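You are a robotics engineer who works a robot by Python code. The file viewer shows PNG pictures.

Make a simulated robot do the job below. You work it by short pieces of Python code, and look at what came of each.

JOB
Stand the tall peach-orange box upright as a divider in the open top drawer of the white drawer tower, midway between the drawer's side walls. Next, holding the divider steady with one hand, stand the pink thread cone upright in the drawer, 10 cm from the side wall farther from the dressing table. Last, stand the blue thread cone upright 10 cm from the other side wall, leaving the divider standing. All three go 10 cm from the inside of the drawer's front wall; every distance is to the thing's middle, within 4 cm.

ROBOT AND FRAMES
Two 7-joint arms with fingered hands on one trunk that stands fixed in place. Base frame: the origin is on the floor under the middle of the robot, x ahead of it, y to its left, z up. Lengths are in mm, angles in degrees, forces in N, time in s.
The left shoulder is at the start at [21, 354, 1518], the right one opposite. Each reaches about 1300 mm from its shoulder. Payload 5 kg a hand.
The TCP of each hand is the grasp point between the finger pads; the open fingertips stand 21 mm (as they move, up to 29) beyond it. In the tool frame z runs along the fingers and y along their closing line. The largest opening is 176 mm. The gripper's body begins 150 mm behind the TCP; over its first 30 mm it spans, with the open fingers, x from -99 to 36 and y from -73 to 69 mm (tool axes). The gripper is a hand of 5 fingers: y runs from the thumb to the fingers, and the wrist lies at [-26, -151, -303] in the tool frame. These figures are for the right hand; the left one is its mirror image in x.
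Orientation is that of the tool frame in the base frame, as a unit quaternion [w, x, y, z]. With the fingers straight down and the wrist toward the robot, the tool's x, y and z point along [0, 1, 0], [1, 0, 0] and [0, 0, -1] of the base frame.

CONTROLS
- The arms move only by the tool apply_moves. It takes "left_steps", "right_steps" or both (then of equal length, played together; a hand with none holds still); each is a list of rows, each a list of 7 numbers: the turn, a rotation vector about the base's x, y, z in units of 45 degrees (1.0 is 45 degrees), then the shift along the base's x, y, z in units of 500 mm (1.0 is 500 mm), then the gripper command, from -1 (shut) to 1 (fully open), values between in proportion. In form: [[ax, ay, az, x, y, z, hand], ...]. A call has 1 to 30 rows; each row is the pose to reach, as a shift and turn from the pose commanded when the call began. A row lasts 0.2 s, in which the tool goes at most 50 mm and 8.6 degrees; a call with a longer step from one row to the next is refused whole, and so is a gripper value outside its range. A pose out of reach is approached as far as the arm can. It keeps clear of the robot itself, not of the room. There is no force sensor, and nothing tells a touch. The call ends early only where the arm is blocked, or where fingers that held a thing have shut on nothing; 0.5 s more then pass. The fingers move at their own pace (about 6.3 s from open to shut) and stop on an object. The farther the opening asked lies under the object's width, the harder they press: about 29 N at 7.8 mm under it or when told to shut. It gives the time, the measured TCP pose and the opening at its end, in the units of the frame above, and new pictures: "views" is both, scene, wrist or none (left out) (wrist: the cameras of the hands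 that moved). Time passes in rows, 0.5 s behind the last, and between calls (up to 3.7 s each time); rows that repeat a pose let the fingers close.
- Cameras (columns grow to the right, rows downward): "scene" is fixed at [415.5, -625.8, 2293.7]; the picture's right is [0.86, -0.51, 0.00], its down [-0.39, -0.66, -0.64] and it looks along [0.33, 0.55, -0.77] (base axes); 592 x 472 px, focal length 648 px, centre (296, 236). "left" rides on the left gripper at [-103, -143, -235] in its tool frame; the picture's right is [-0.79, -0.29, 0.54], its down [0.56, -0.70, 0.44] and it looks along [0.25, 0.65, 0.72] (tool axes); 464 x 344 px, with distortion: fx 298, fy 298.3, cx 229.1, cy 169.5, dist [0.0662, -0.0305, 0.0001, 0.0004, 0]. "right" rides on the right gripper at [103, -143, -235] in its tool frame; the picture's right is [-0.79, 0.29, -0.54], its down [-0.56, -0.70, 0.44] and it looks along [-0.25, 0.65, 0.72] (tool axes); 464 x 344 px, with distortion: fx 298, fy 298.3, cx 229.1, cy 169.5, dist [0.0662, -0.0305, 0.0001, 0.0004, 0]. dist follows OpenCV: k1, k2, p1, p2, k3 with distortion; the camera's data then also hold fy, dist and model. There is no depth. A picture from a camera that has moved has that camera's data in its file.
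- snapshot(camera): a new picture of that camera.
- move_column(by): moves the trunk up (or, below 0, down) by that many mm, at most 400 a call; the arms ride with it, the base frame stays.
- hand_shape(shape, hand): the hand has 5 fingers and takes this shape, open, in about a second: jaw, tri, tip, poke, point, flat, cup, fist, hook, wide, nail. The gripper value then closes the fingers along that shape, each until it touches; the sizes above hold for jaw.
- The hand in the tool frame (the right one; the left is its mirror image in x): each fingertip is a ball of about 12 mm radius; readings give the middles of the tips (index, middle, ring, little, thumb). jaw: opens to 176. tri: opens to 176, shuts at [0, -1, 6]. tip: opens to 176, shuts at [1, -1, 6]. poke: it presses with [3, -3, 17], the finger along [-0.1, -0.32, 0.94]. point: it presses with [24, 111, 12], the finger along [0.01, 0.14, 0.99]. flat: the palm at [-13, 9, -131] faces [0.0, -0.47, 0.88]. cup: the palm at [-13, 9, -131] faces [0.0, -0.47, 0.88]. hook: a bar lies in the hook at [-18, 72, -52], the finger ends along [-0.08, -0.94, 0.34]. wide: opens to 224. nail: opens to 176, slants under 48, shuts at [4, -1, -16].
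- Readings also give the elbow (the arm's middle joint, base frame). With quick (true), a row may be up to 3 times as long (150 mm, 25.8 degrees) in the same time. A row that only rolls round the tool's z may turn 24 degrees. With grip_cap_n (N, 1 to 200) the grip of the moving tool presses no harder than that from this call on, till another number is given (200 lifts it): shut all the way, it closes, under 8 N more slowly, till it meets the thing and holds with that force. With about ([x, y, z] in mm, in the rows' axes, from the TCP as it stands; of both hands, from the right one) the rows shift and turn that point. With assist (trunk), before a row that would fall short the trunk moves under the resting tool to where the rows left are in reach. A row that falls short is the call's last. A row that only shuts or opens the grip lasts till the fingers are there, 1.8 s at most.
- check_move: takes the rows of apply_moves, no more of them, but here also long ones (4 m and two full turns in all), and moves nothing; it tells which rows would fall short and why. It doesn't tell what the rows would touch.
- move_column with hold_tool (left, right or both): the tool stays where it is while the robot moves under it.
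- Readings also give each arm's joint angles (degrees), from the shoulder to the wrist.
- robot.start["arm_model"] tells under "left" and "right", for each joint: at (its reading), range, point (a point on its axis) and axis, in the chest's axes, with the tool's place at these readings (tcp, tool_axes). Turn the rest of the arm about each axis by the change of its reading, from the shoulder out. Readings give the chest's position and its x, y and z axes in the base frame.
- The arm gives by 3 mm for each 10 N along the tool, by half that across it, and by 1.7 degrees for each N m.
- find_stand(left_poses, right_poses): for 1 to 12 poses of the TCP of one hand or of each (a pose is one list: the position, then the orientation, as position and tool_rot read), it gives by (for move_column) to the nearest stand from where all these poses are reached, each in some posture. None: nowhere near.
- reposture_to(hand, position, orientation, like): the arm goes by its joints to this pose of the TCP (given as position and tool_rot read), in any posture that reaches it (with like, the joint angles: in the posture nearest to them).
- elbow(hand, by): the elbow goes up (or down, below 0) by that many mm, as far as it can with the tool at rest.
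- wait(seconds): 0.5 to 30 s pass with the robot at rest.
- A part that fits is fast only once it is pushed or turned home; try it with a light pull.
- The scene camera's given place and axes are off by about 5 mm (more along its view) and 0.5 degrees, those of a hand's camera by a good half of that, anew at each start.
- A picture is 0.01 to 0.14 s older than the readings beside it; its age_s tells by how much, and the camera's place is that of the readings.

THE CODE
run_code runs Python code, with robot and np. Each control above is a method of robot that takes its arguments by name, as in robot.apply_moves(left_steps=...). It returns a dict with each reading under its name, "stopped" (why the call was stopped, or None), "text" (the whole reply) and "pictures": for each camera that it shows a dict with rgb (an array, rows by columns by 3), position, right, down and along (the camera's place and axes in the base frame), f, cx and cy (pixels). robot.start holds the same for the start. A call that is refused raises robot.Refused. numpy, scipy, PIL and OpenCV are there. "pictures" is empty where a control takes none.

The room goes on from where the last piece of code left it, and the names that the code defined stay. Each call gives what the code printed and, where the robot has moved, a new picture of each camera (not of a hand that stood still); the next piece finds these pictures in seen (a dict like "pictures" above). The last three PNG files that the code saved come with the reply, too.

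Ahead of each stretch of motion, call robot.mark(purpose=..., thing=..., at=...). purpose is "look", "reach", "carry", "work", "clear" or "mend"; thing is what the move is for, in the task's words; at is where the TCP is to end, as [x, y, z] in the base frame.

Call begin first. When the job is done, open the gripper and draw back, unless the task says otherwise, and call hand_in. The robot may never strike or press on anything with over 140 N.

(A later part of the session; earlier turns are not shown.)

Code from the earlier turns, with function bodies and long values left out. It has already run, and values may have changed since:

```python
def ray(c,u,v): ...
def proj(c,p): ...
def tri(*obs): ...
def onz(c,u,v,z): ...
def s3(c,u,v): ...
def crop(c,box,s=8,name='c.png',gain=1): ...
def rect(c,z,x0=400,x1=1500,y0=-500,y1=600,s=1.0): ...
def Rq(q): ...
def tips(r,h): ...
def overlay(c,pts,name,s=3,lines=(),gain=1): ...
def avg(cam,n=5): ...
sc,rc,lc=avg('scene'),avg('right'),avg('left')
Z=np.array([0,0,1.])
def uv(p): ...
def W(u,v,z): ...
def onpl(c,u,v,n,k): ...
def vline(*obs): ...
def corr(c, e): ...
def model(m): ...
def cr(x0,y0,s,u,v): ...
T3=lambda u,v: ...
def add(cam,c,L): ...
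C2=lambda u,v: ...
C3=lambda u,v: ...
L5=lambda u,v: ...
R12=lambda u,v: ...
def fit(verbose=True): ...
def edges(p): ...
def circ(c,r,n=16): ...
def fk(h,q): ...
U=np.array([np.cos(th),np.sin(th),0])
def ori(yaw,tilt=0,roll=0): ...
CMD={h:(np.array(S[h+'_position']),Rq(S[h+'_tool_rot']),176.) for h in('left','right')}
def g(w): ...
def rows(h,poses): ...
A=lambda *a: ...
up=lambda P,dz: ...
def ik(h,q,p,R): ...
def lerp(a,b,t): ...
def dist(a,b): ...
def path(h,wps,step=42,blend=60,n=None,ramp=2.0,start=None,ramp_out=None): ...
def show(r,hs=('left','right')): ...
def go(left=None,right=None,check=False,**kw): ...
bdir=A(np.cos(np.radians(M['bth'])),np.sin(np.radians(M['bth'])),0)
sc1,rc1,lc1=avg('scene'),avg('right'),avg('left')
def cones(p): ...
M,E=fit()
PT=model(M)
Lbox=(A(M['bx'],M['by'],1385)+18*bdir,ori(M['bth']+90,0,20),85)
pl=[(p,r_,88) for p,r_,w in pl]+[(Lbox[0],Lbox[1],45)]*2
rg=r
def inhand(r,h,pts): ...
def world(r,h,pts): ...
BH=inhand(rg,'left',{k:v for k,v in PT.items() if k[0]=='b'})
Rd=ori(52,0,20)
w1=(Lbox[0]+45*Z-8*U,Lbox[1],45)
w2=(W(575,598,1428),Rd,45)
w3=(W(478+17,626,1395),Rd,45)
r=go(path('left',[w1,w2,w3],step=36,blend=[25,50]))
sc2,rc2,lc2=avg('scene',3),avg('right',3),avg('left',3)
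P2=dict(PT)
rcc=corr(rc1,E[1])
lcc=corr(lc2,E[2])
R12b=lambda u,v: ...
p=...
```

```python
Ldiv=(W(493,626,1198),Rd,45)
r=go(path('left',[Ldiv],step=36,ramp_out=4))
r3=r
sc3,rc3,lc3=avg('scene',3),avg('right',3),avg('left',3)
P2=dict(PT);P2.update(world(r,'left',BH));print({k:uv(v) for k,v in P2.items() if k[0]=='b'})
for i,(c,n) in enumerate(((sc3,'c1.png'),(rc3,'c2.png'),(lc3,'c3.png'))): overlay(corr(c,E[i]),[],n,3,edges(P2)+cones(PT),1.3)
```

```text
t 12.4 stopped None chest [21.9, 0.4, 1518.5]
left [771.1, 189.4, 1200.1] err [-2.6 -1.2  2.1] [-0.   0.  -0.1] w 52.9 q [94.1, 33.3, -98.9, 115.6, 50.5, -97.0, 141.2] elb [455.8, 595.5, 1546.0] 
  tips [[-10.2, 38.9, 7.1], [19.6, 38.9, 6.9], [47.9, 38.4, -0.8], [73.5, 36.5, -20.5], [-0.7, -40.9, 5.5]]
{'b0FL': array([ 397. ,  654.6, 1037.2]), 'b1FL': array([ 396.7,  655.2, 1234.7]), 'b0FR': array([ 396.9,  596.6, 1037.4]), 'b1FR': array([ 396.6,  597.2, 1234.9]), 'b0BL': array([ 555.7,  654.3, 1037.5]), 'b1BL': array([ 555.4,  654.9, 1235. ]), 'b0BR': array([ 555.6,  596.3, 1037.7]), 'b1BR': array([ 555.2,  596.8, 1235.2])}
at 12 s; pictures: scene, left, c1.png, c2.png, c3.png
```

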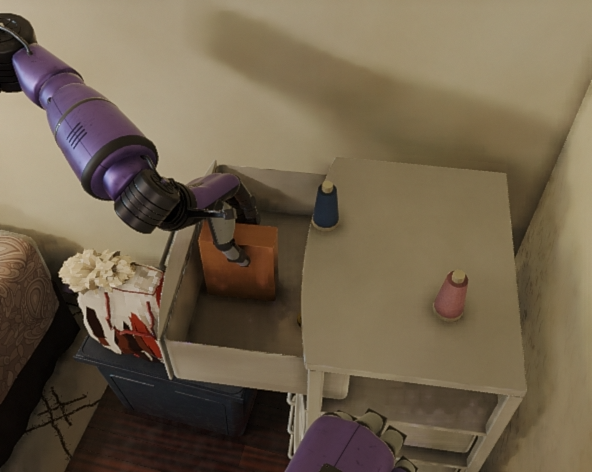

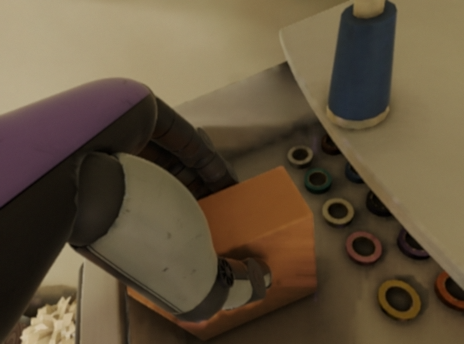

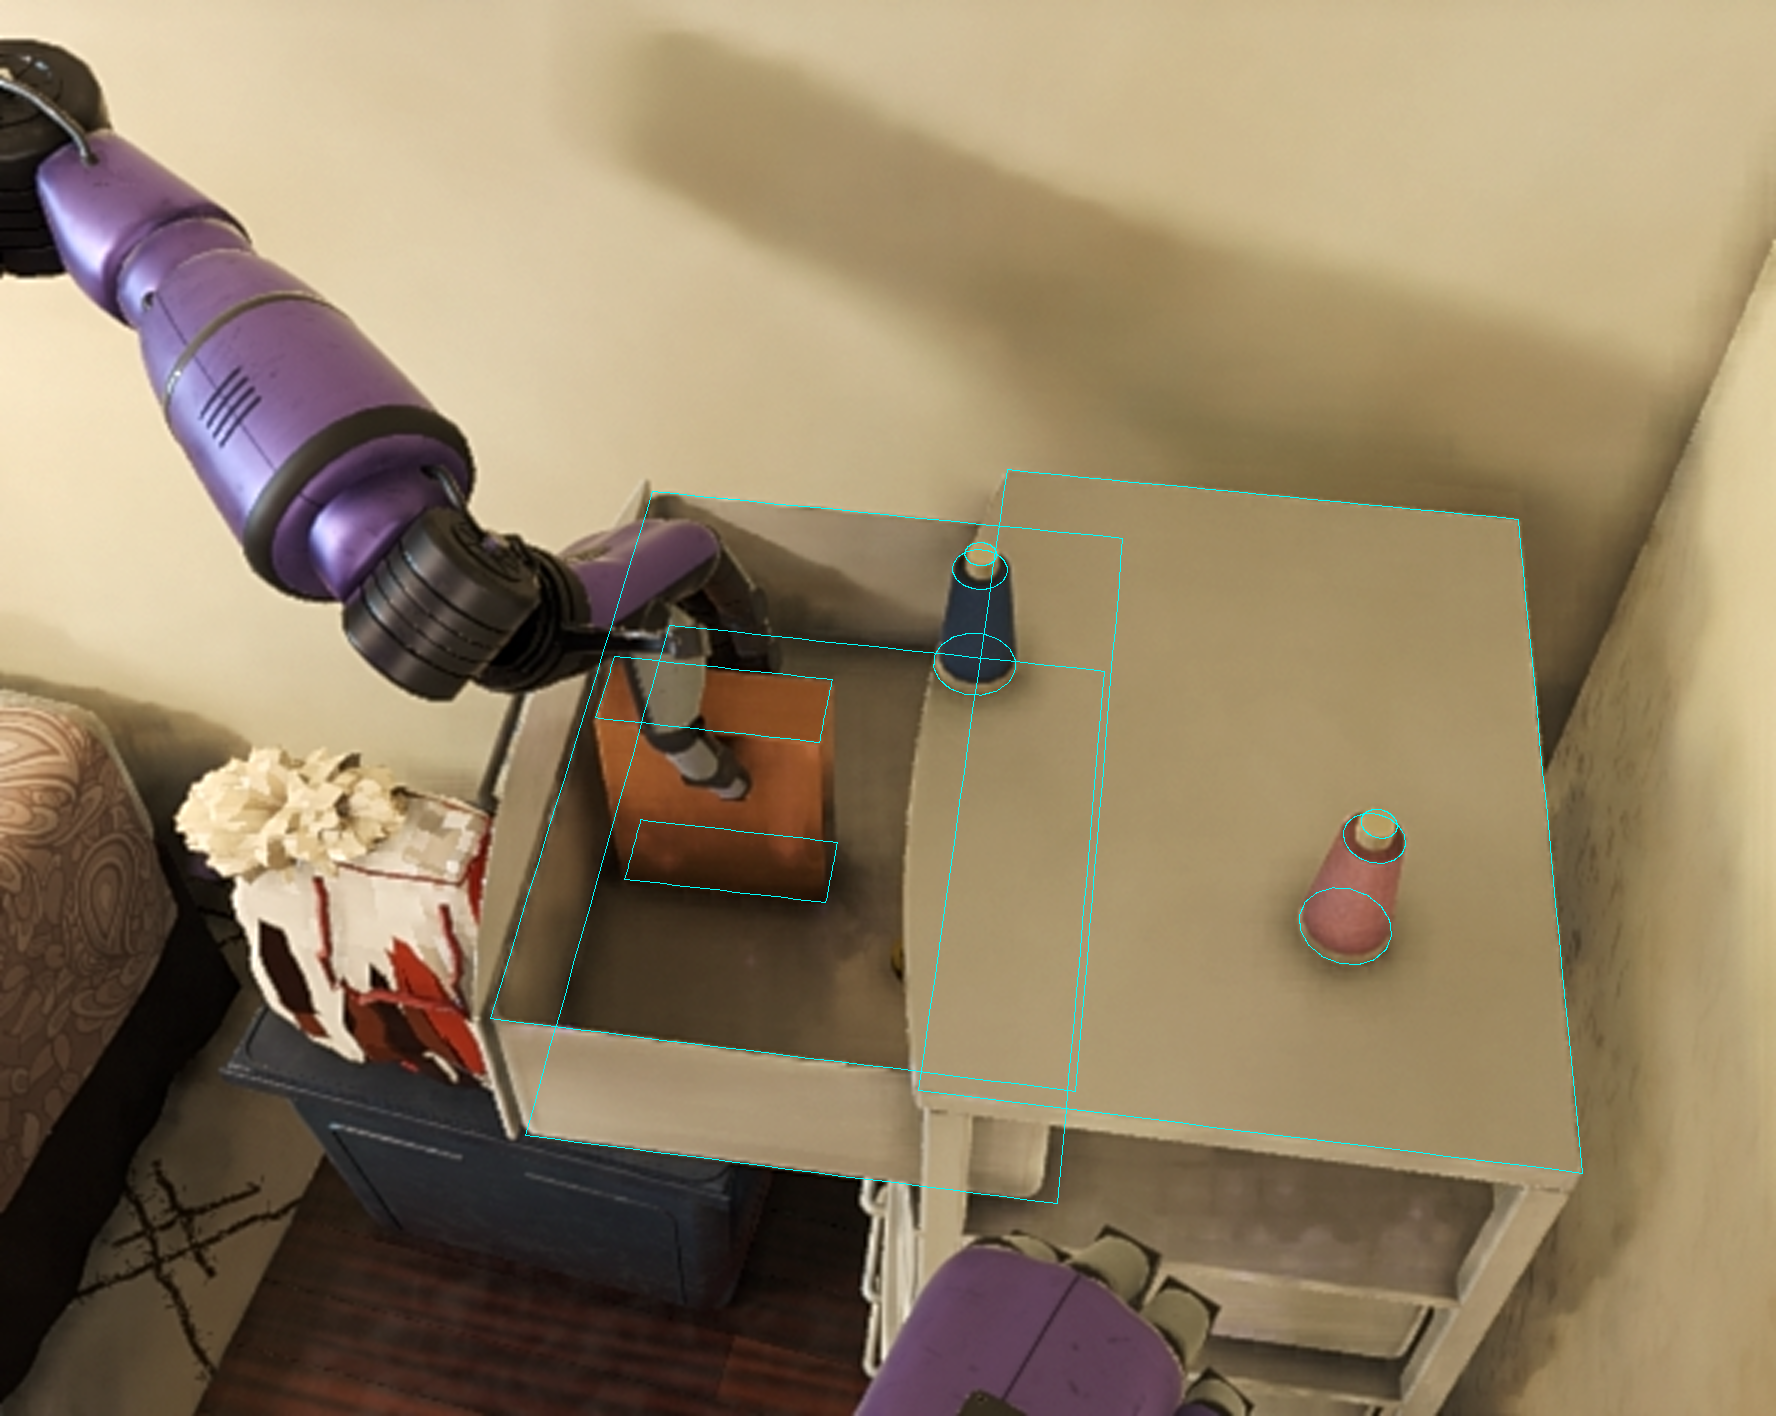

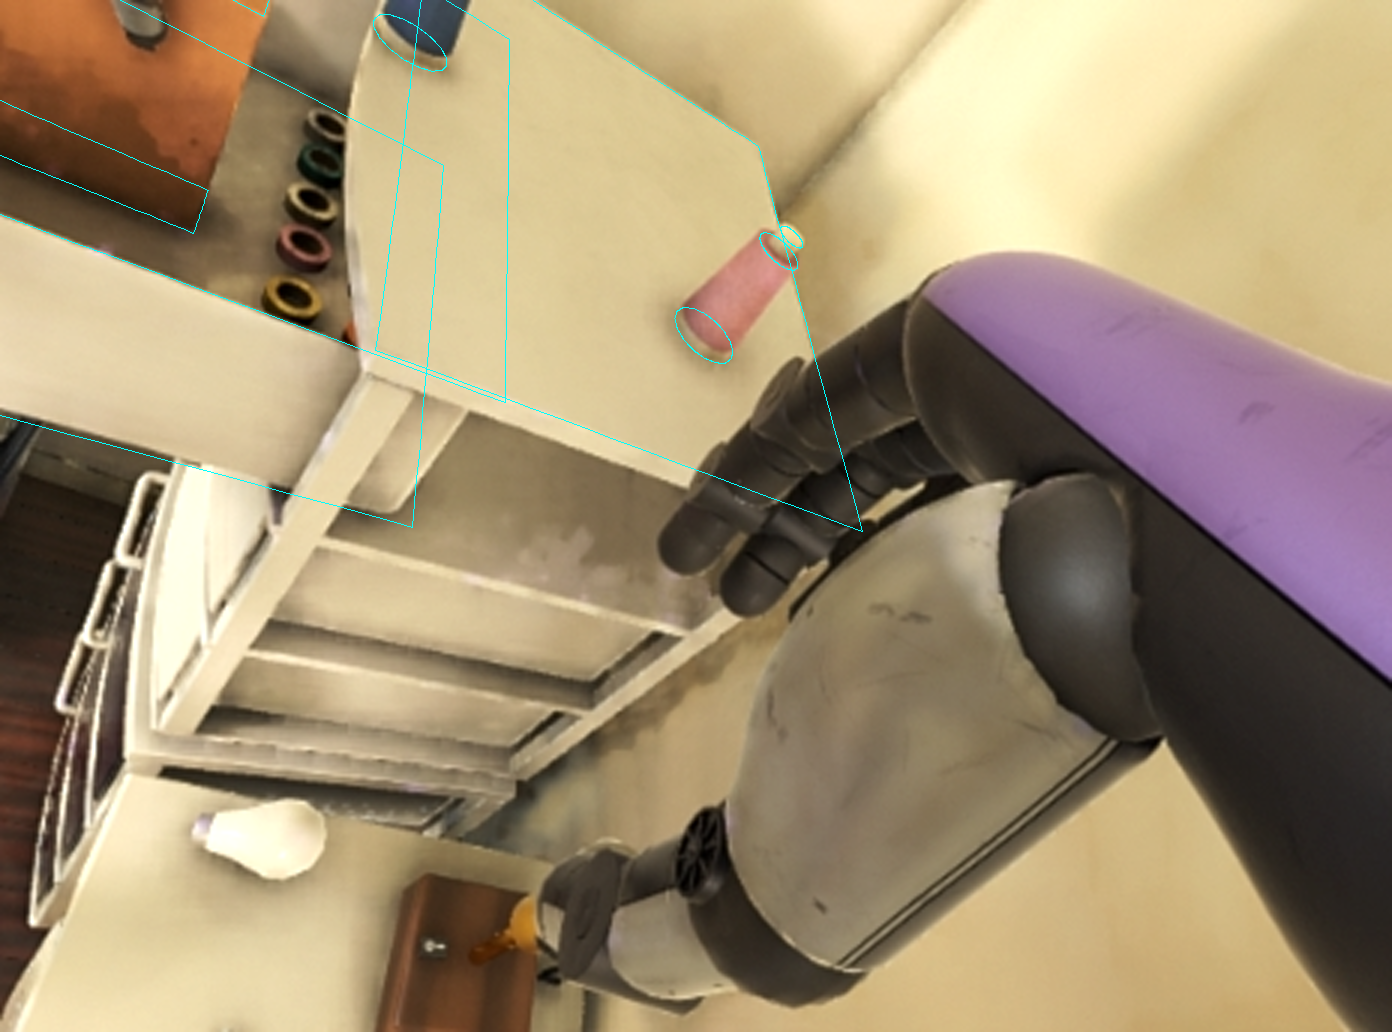

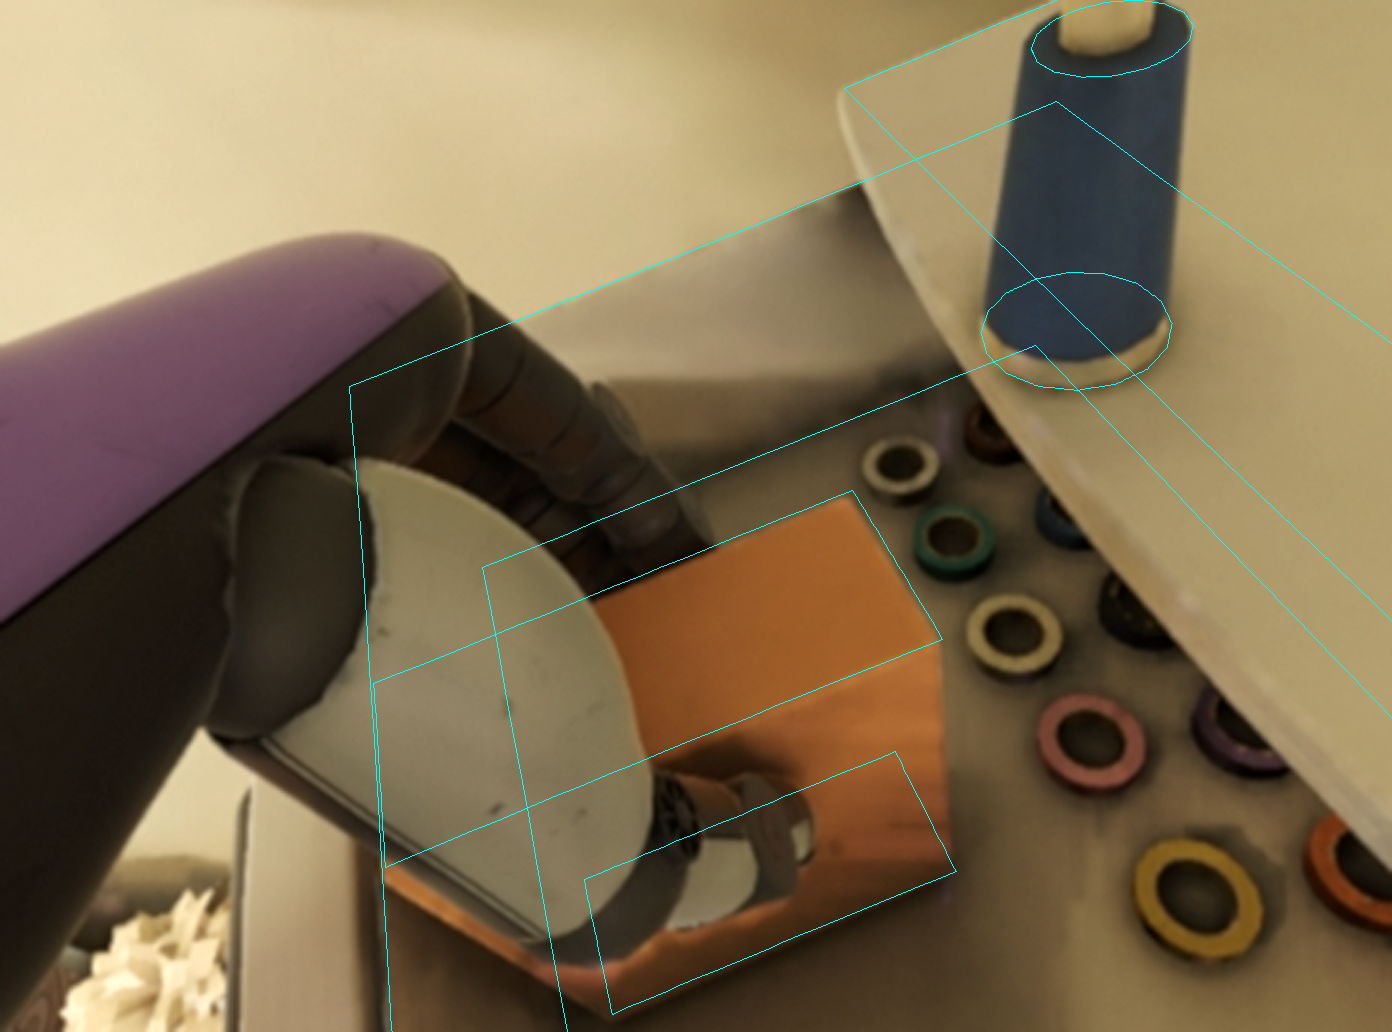

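```python
l3=corr(lc3,E[2])
for n,a,b,c in [('pink',L5(970,710),R12b(325,667),T3(1091,739)),('yel',L5(790,720),R12b(352,497),T3(1014,632)),('white',L5(483,740),R12b(412,192),T3(901,464))]:
    p,e=tri((corr(lc,E[2]),*a),(rcc,*b),(l3,*c));print(n,uv(p),e,np.linalg.norm(proj(l3,p)-proj(l3,p-Z)))
p,e=tri((rcc,*R12b(278,878)),(l3,*T3(1197,896)),(lcc,*cr(300,210,9,670,1105)));print(uv(p),e)
crop(lc3,(270,125,400,275),8,'c1.png',2.2)
crop(rc3,(0,20,130,130),9,'c2.png',2.2)
print(r3['text'])
```

```text
pink [ 632.3  621.6 1053.2] [0.4, 0.5, 0.5] 0.3309383561412487
yel [ 630.9  680.2 1054.1] [0.9, 0.3, 0.6] 0.3546668029754659
white [ 630.3  801.  1054.4] [0.8, 0.8, 0.8] 0.38113817090652313
[ 632.2  552.2 1054.6] [0.1, 1.2, 1.3]
time: 12.4
left_position: [771.1, 189.4, 1200.1]
left_tool_rot: [0.164, 0.321, 0.931, -0.057]
left_gripper_width: 52.9
left_shape: jaw
left_fingertips: [[-10.2, 38.9, 7.1], [19.6, 38.9, 6.9], [47.9, 38.4, -0.8], [73.5, 36.5, -20.5], [-0.7, -40.9, 5.5]]
left_joint angles: [94.1, 33.3, -98.9, 115.6, 50.5, -97.0, 141.2]
left_elbow: [455.8, 595.5, 1546.0]
right_position: [608.5, -389.6, 1381.8]
right_tool_rot: [0.036, 0.5, 0.863, 0.059]
right_gripper_width: 104.1
right_shape: jaw
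right_fingertips: [[10.2, 65.0, 7.0], [-18.4, 64.3, 6.7], [-47.4, 65.3, -0.4], [-74.3, 69.7, -21.2], [0.6, -65.8, 4.4]]
right_joint angles: [75.0, 78.5, -51.9, 131.5, -95.6, 67.5, -155.3]
right_elbow: [147.7, -840.2, 1506.4]
left joints allow a turn about the tool's z of: [360.0, -50.0]
trunk travel left (down, up): [-676.0, 125.0]
chest position: [21.9, 0.4, 1518.5]
chest axes: [[0.9999, -0.0001, -0.0172], [0.0001, 1.0, 0.0], [0.0172, 0.0, 0.9999]]
at 12 s; pictures: c1.png, c2.png
```

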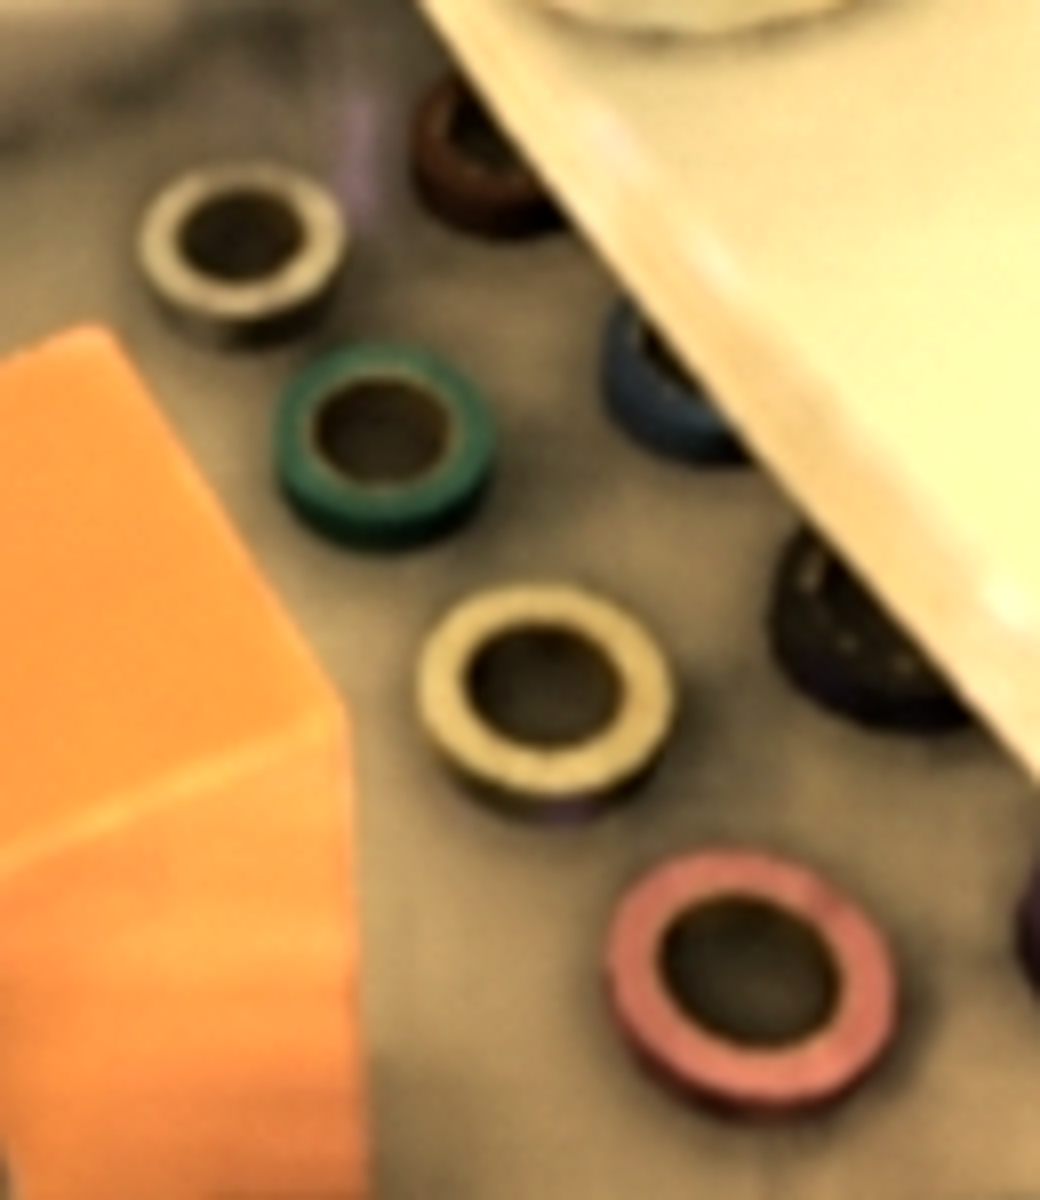

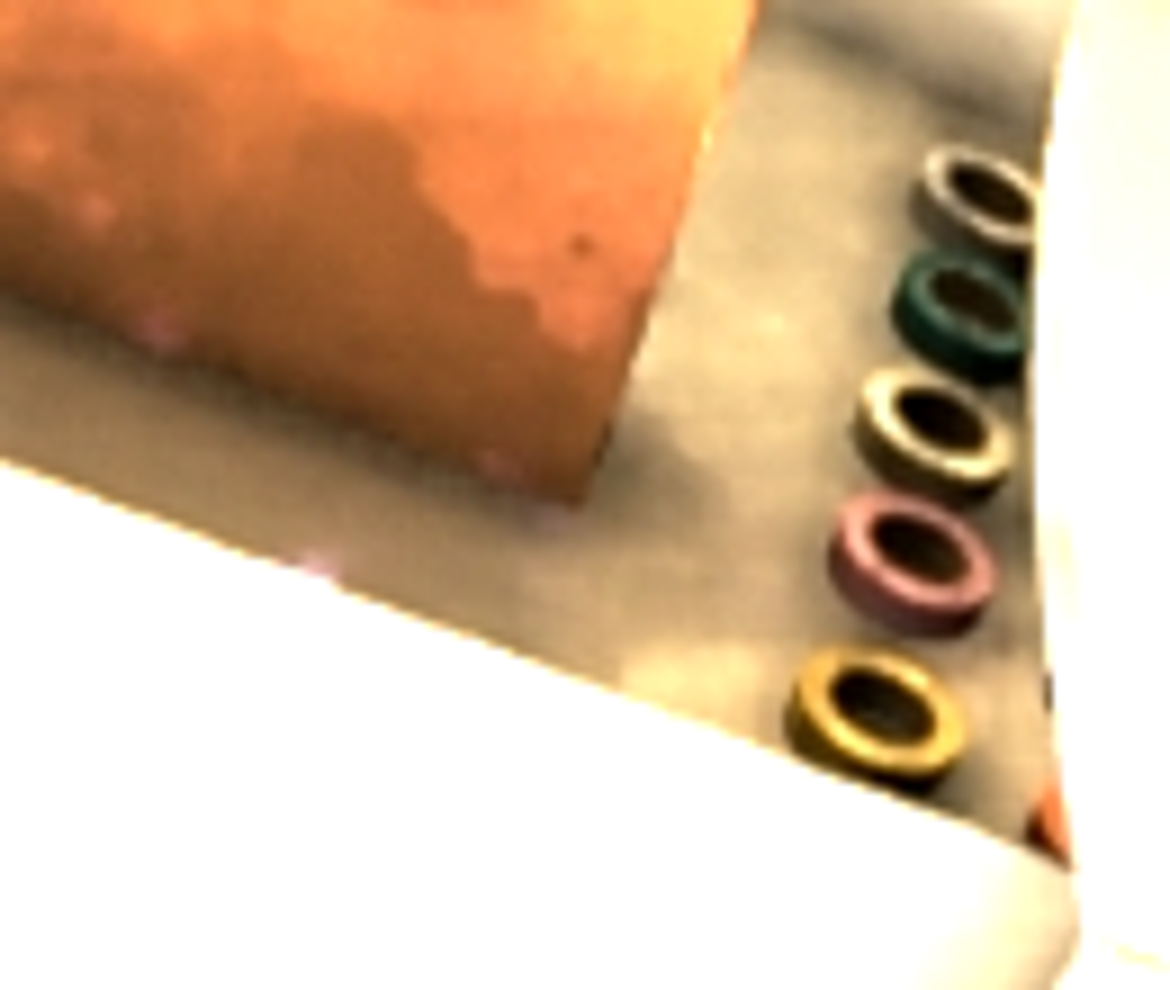

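```python
BIAS={'left':A(-2.4,-1,0.7),'right':A(-2.2,-.7,1.6)}
for h in BIAS: CMD[h]=(CMD[h][0]+BIAS[h],CMD[h][1],CMD[h][2])
c=CMD['left'];o=(c[0],c[1],82)
top=(c[0]+75*Z,c[1],82)
robot.mark(purpose='clear',thing='tall peach-orange box',at=top[0].round().tolist())
r=go([o]+path('left',[top],step=36,start=o))
Rp=ori(-28,8,0)
Lpk=(PT['p0']+74*Z-Rp.apply([4,0.5,6]),Rp,82)
w1=(W(560,590,1385),lerp(top,Lpk,.3)[1],82)
w2=(Lpk[0]+85*Z,Rp,82)
robot.mark(purpose='reach',thing='pink thread cone',at=Lpk[0].round().tolist())
r=go(path('left',[w1,w2,Lpk],step=44,blend=[70,35],ramp_out=3))
sc4,rc4,lc4=avg('scene',3),avg('right',3),avg('left',3)
for i,(c,n) in enumerate(((sc4,'c1.png'),(rc4,'c2.png'),(lc4,'c3.png'))): overlay(corr(c,E[i]),tips(r,'left'),n,3,edges(P2)+cones(PT),1.3)
```

```text
t 15.3 stopped None chest [21.6, 0.4, 1518.3]
left [770.3, 189.3, 1275.0] err [-1.  -0.3  1.3] [-0.   0.  -0.1] w 79.9 q [99.0, 33.5, -95.2, 115.7, 56.4, -99.9, 138.2] elb [452.9, 599.2, 1582.6] 
  tips [[-9.6, 53.5, 7.9], [19.2, 54.5, 6.5], [47.9, 53.9, -0.4], [73.4, 58.2, -21.4], [0.1, -55.8, 5.7]]
t 19.1 stopped None chest [21.7, 0.5, 1518.1]
left [1028.5, -170.3, 1301.7] err [-1.2  0.3 -0.5] [0.5 0.  0.1] w 80.0 q [95.0, -7.7, -88.9, 39.0, 75.0, -51.6, 24.3] elb [510.4, 249.3, 1561.0] 
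  tips [[-9.6, 53.5, 7.9], [19.2, 54.5, 6.5], [47.9, 53.9, -0.4], [73.4, 58.2, -21.4], [-0.6, -54.8, 4.2]]
at 19 s; pictures: scene, left, c1.png, c2.png, c3.png
```

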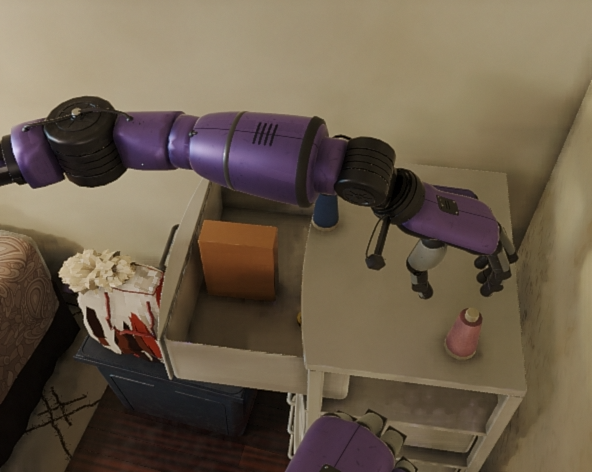

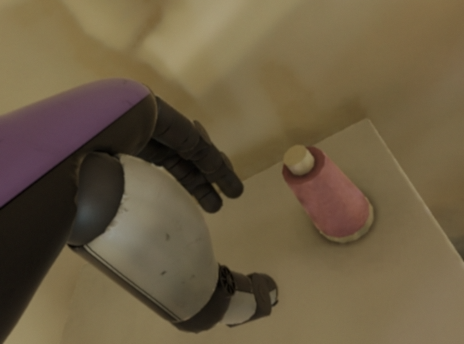

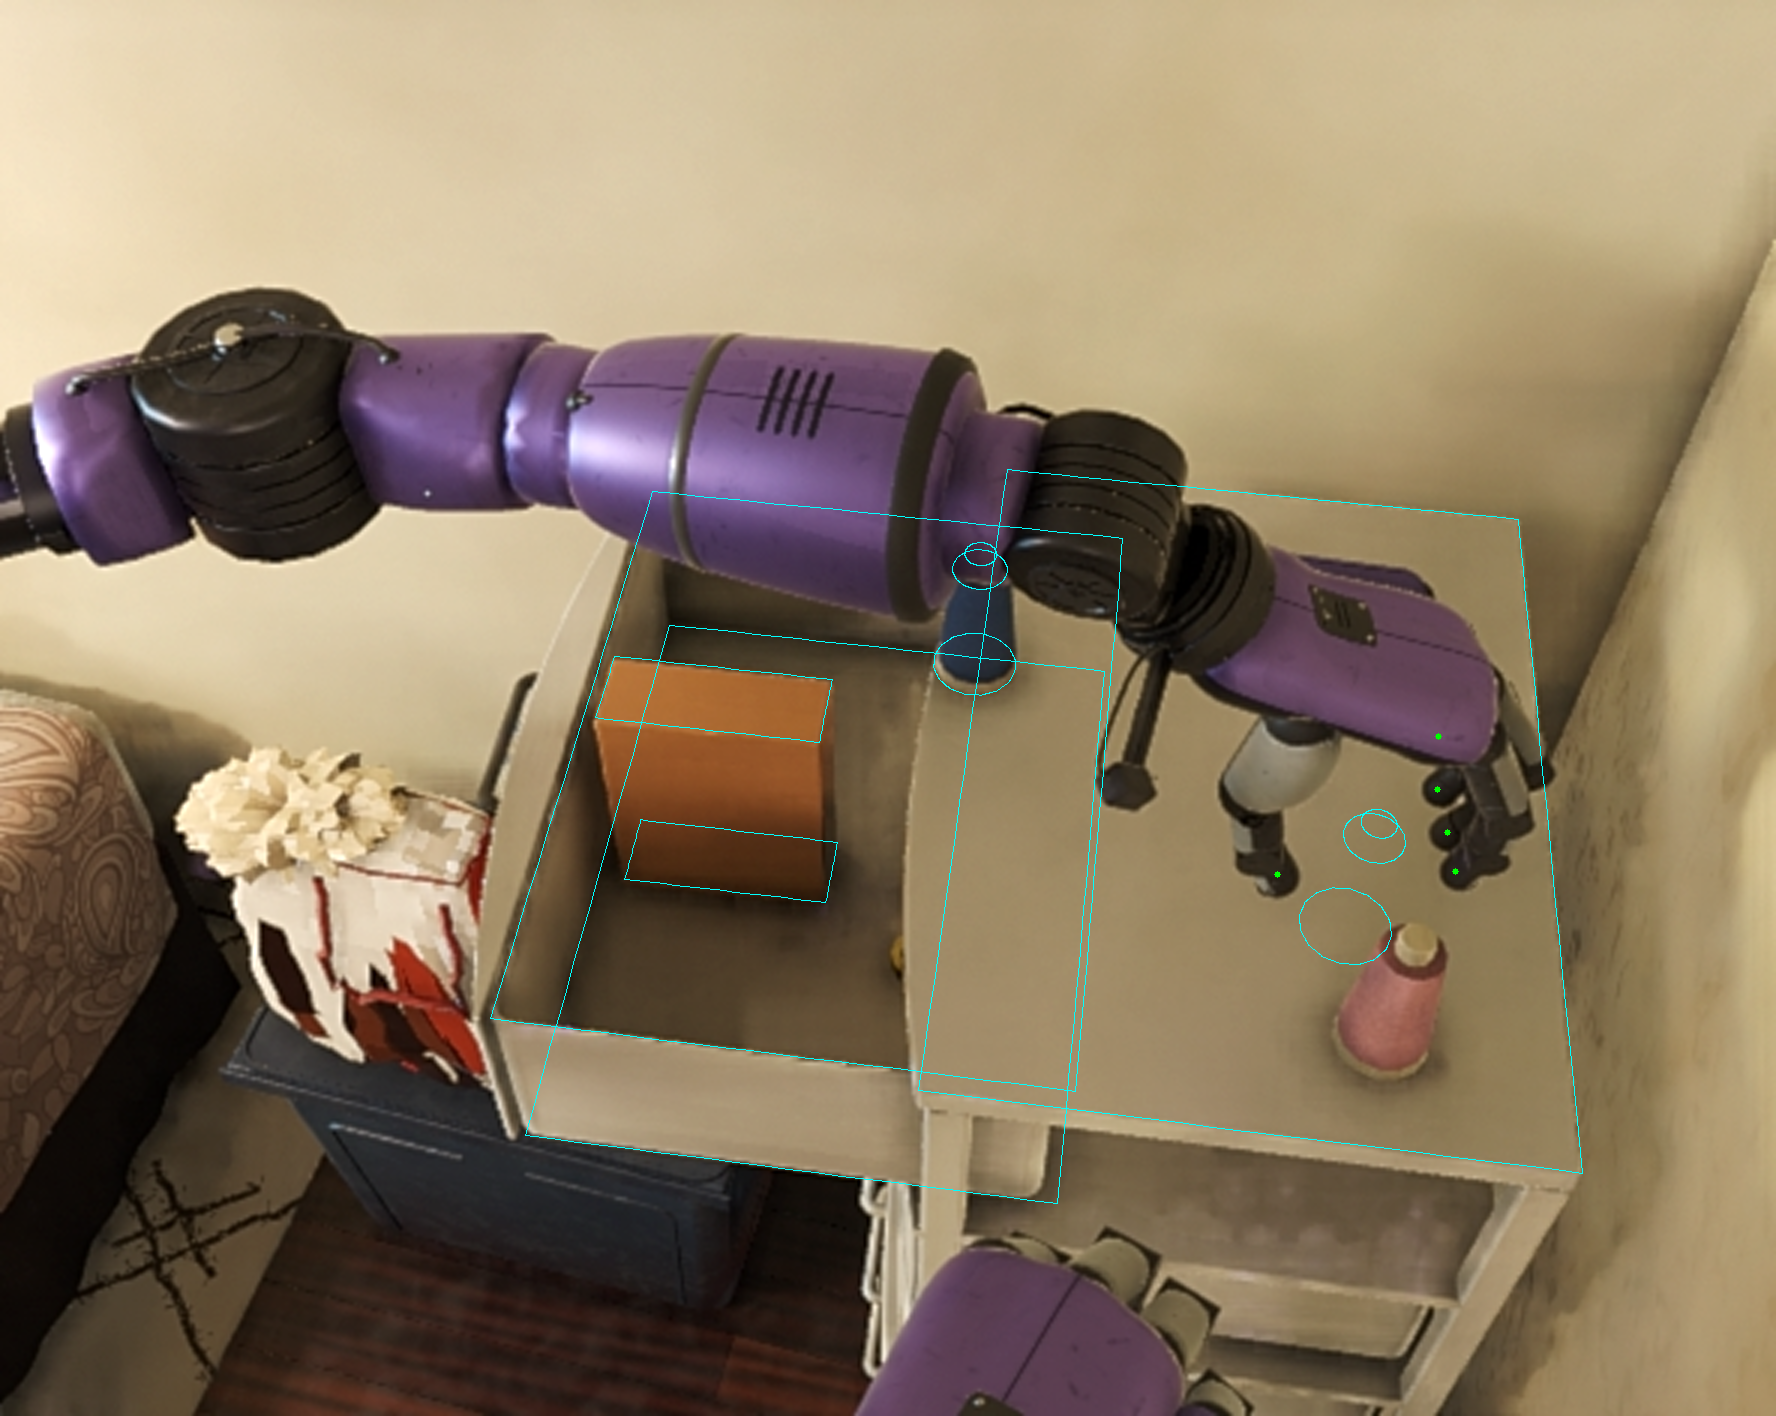

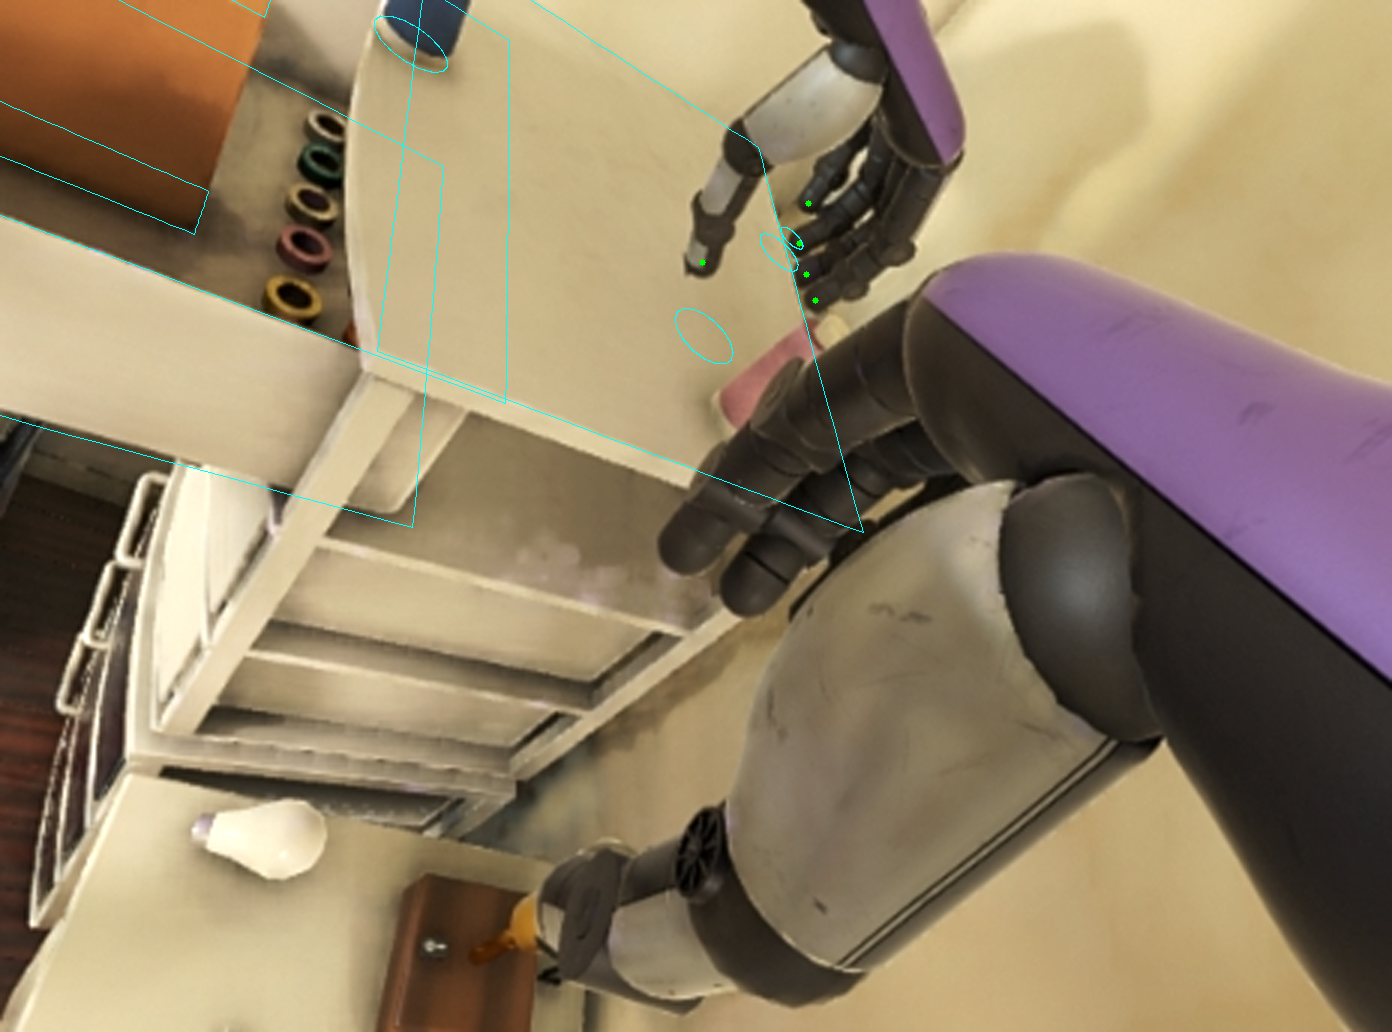

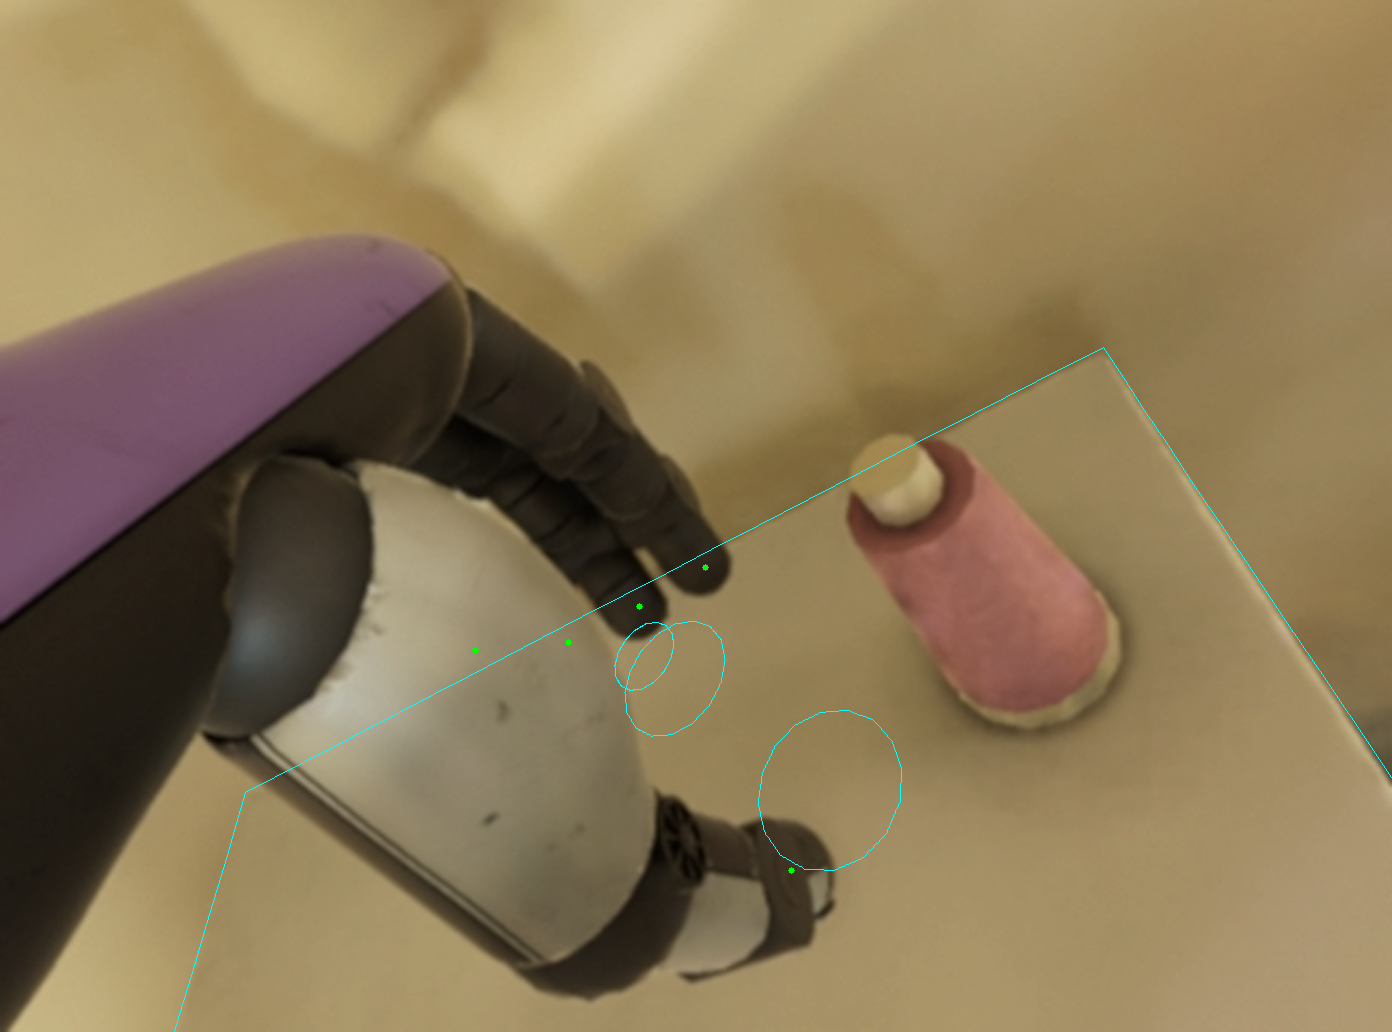

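```python
r4=r
s4,q4,l4=corr(sc4,E[0]),corr(rc4,E[1]),corr(lc4,E[2])
pt,e=tri((s4,*T3(1419,940)),(l4,*T3(886,466)));print('top',pt,e)
pb,e=tri((s4,*T3(1381,1040)),(l4,*T3(1037,653)));print('base',pb,e)
print(onz(s4,*T3(1381,1040),M['zt']),onz(l4,*T3(1037,653),M['zt']),onz(l4,*T3(886,466),M['zt']+113),onz(s4,*T3(1419,940),M['zt']+113))
pk=A(*(pt[:2]+pb[:2])/2,M['zt']);PT['p0']=pk;PT['p1']=pk+113*Z
print(uv(pk),inhand(r4,'left',{'c':pk+74*Z}))
a,b=avg('scene',2),avg('left',2)
overlay(corr(a,E[0]),[],'c1.png',3,cones(PT),1.3);overlay(corr(b,E[2]),[],'c2.png',3,cones(PT),1.3)
Rp=ori(-32,9,0)
Lpk=(PT['p0']+74*Z-Rp.apply([4,0.5,6]),Rp,82)
go([Lpk,up(Lpk,60)],check=True)
print(ik('left',r4['left_joint angles'],Lpk[0],Rp))
```

```text
top [ 994.8 -248.  1339.9] [1.0, 1.0]
base [ 994.  -248.2 1226. ] [2.1, 2.1]
[ 998.4 -246.6 1222.4] [ 993.5 -248.9 1222.4] [ 997.7 -249.9 1335.4] [ 998.7 -245.6 1335.4]
[ 936.8  415.7 1222.4] {'c': array([-84.74559192,   5.64332363,   5.51416981])}
2 rows: every row is in reach
left fingertips at the last pose, as now bent (base frame): [[1032.0, -288.0, 1364.0], [1047.0, -263.0, 1364.0], [1061.0, -238.0, 1371.0], [1076.0, -217.0, 1392.0], [945.0, -223.0, 1349.0]]
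(array([ 94.51797119, -11.16024521, -88.80828938,  39.76410535,
        74.75721267, -50.49989034,  24.97977189]), 0.0012896687060284556)
at 19 s; pictures: scene, c1.png, c2.png
```

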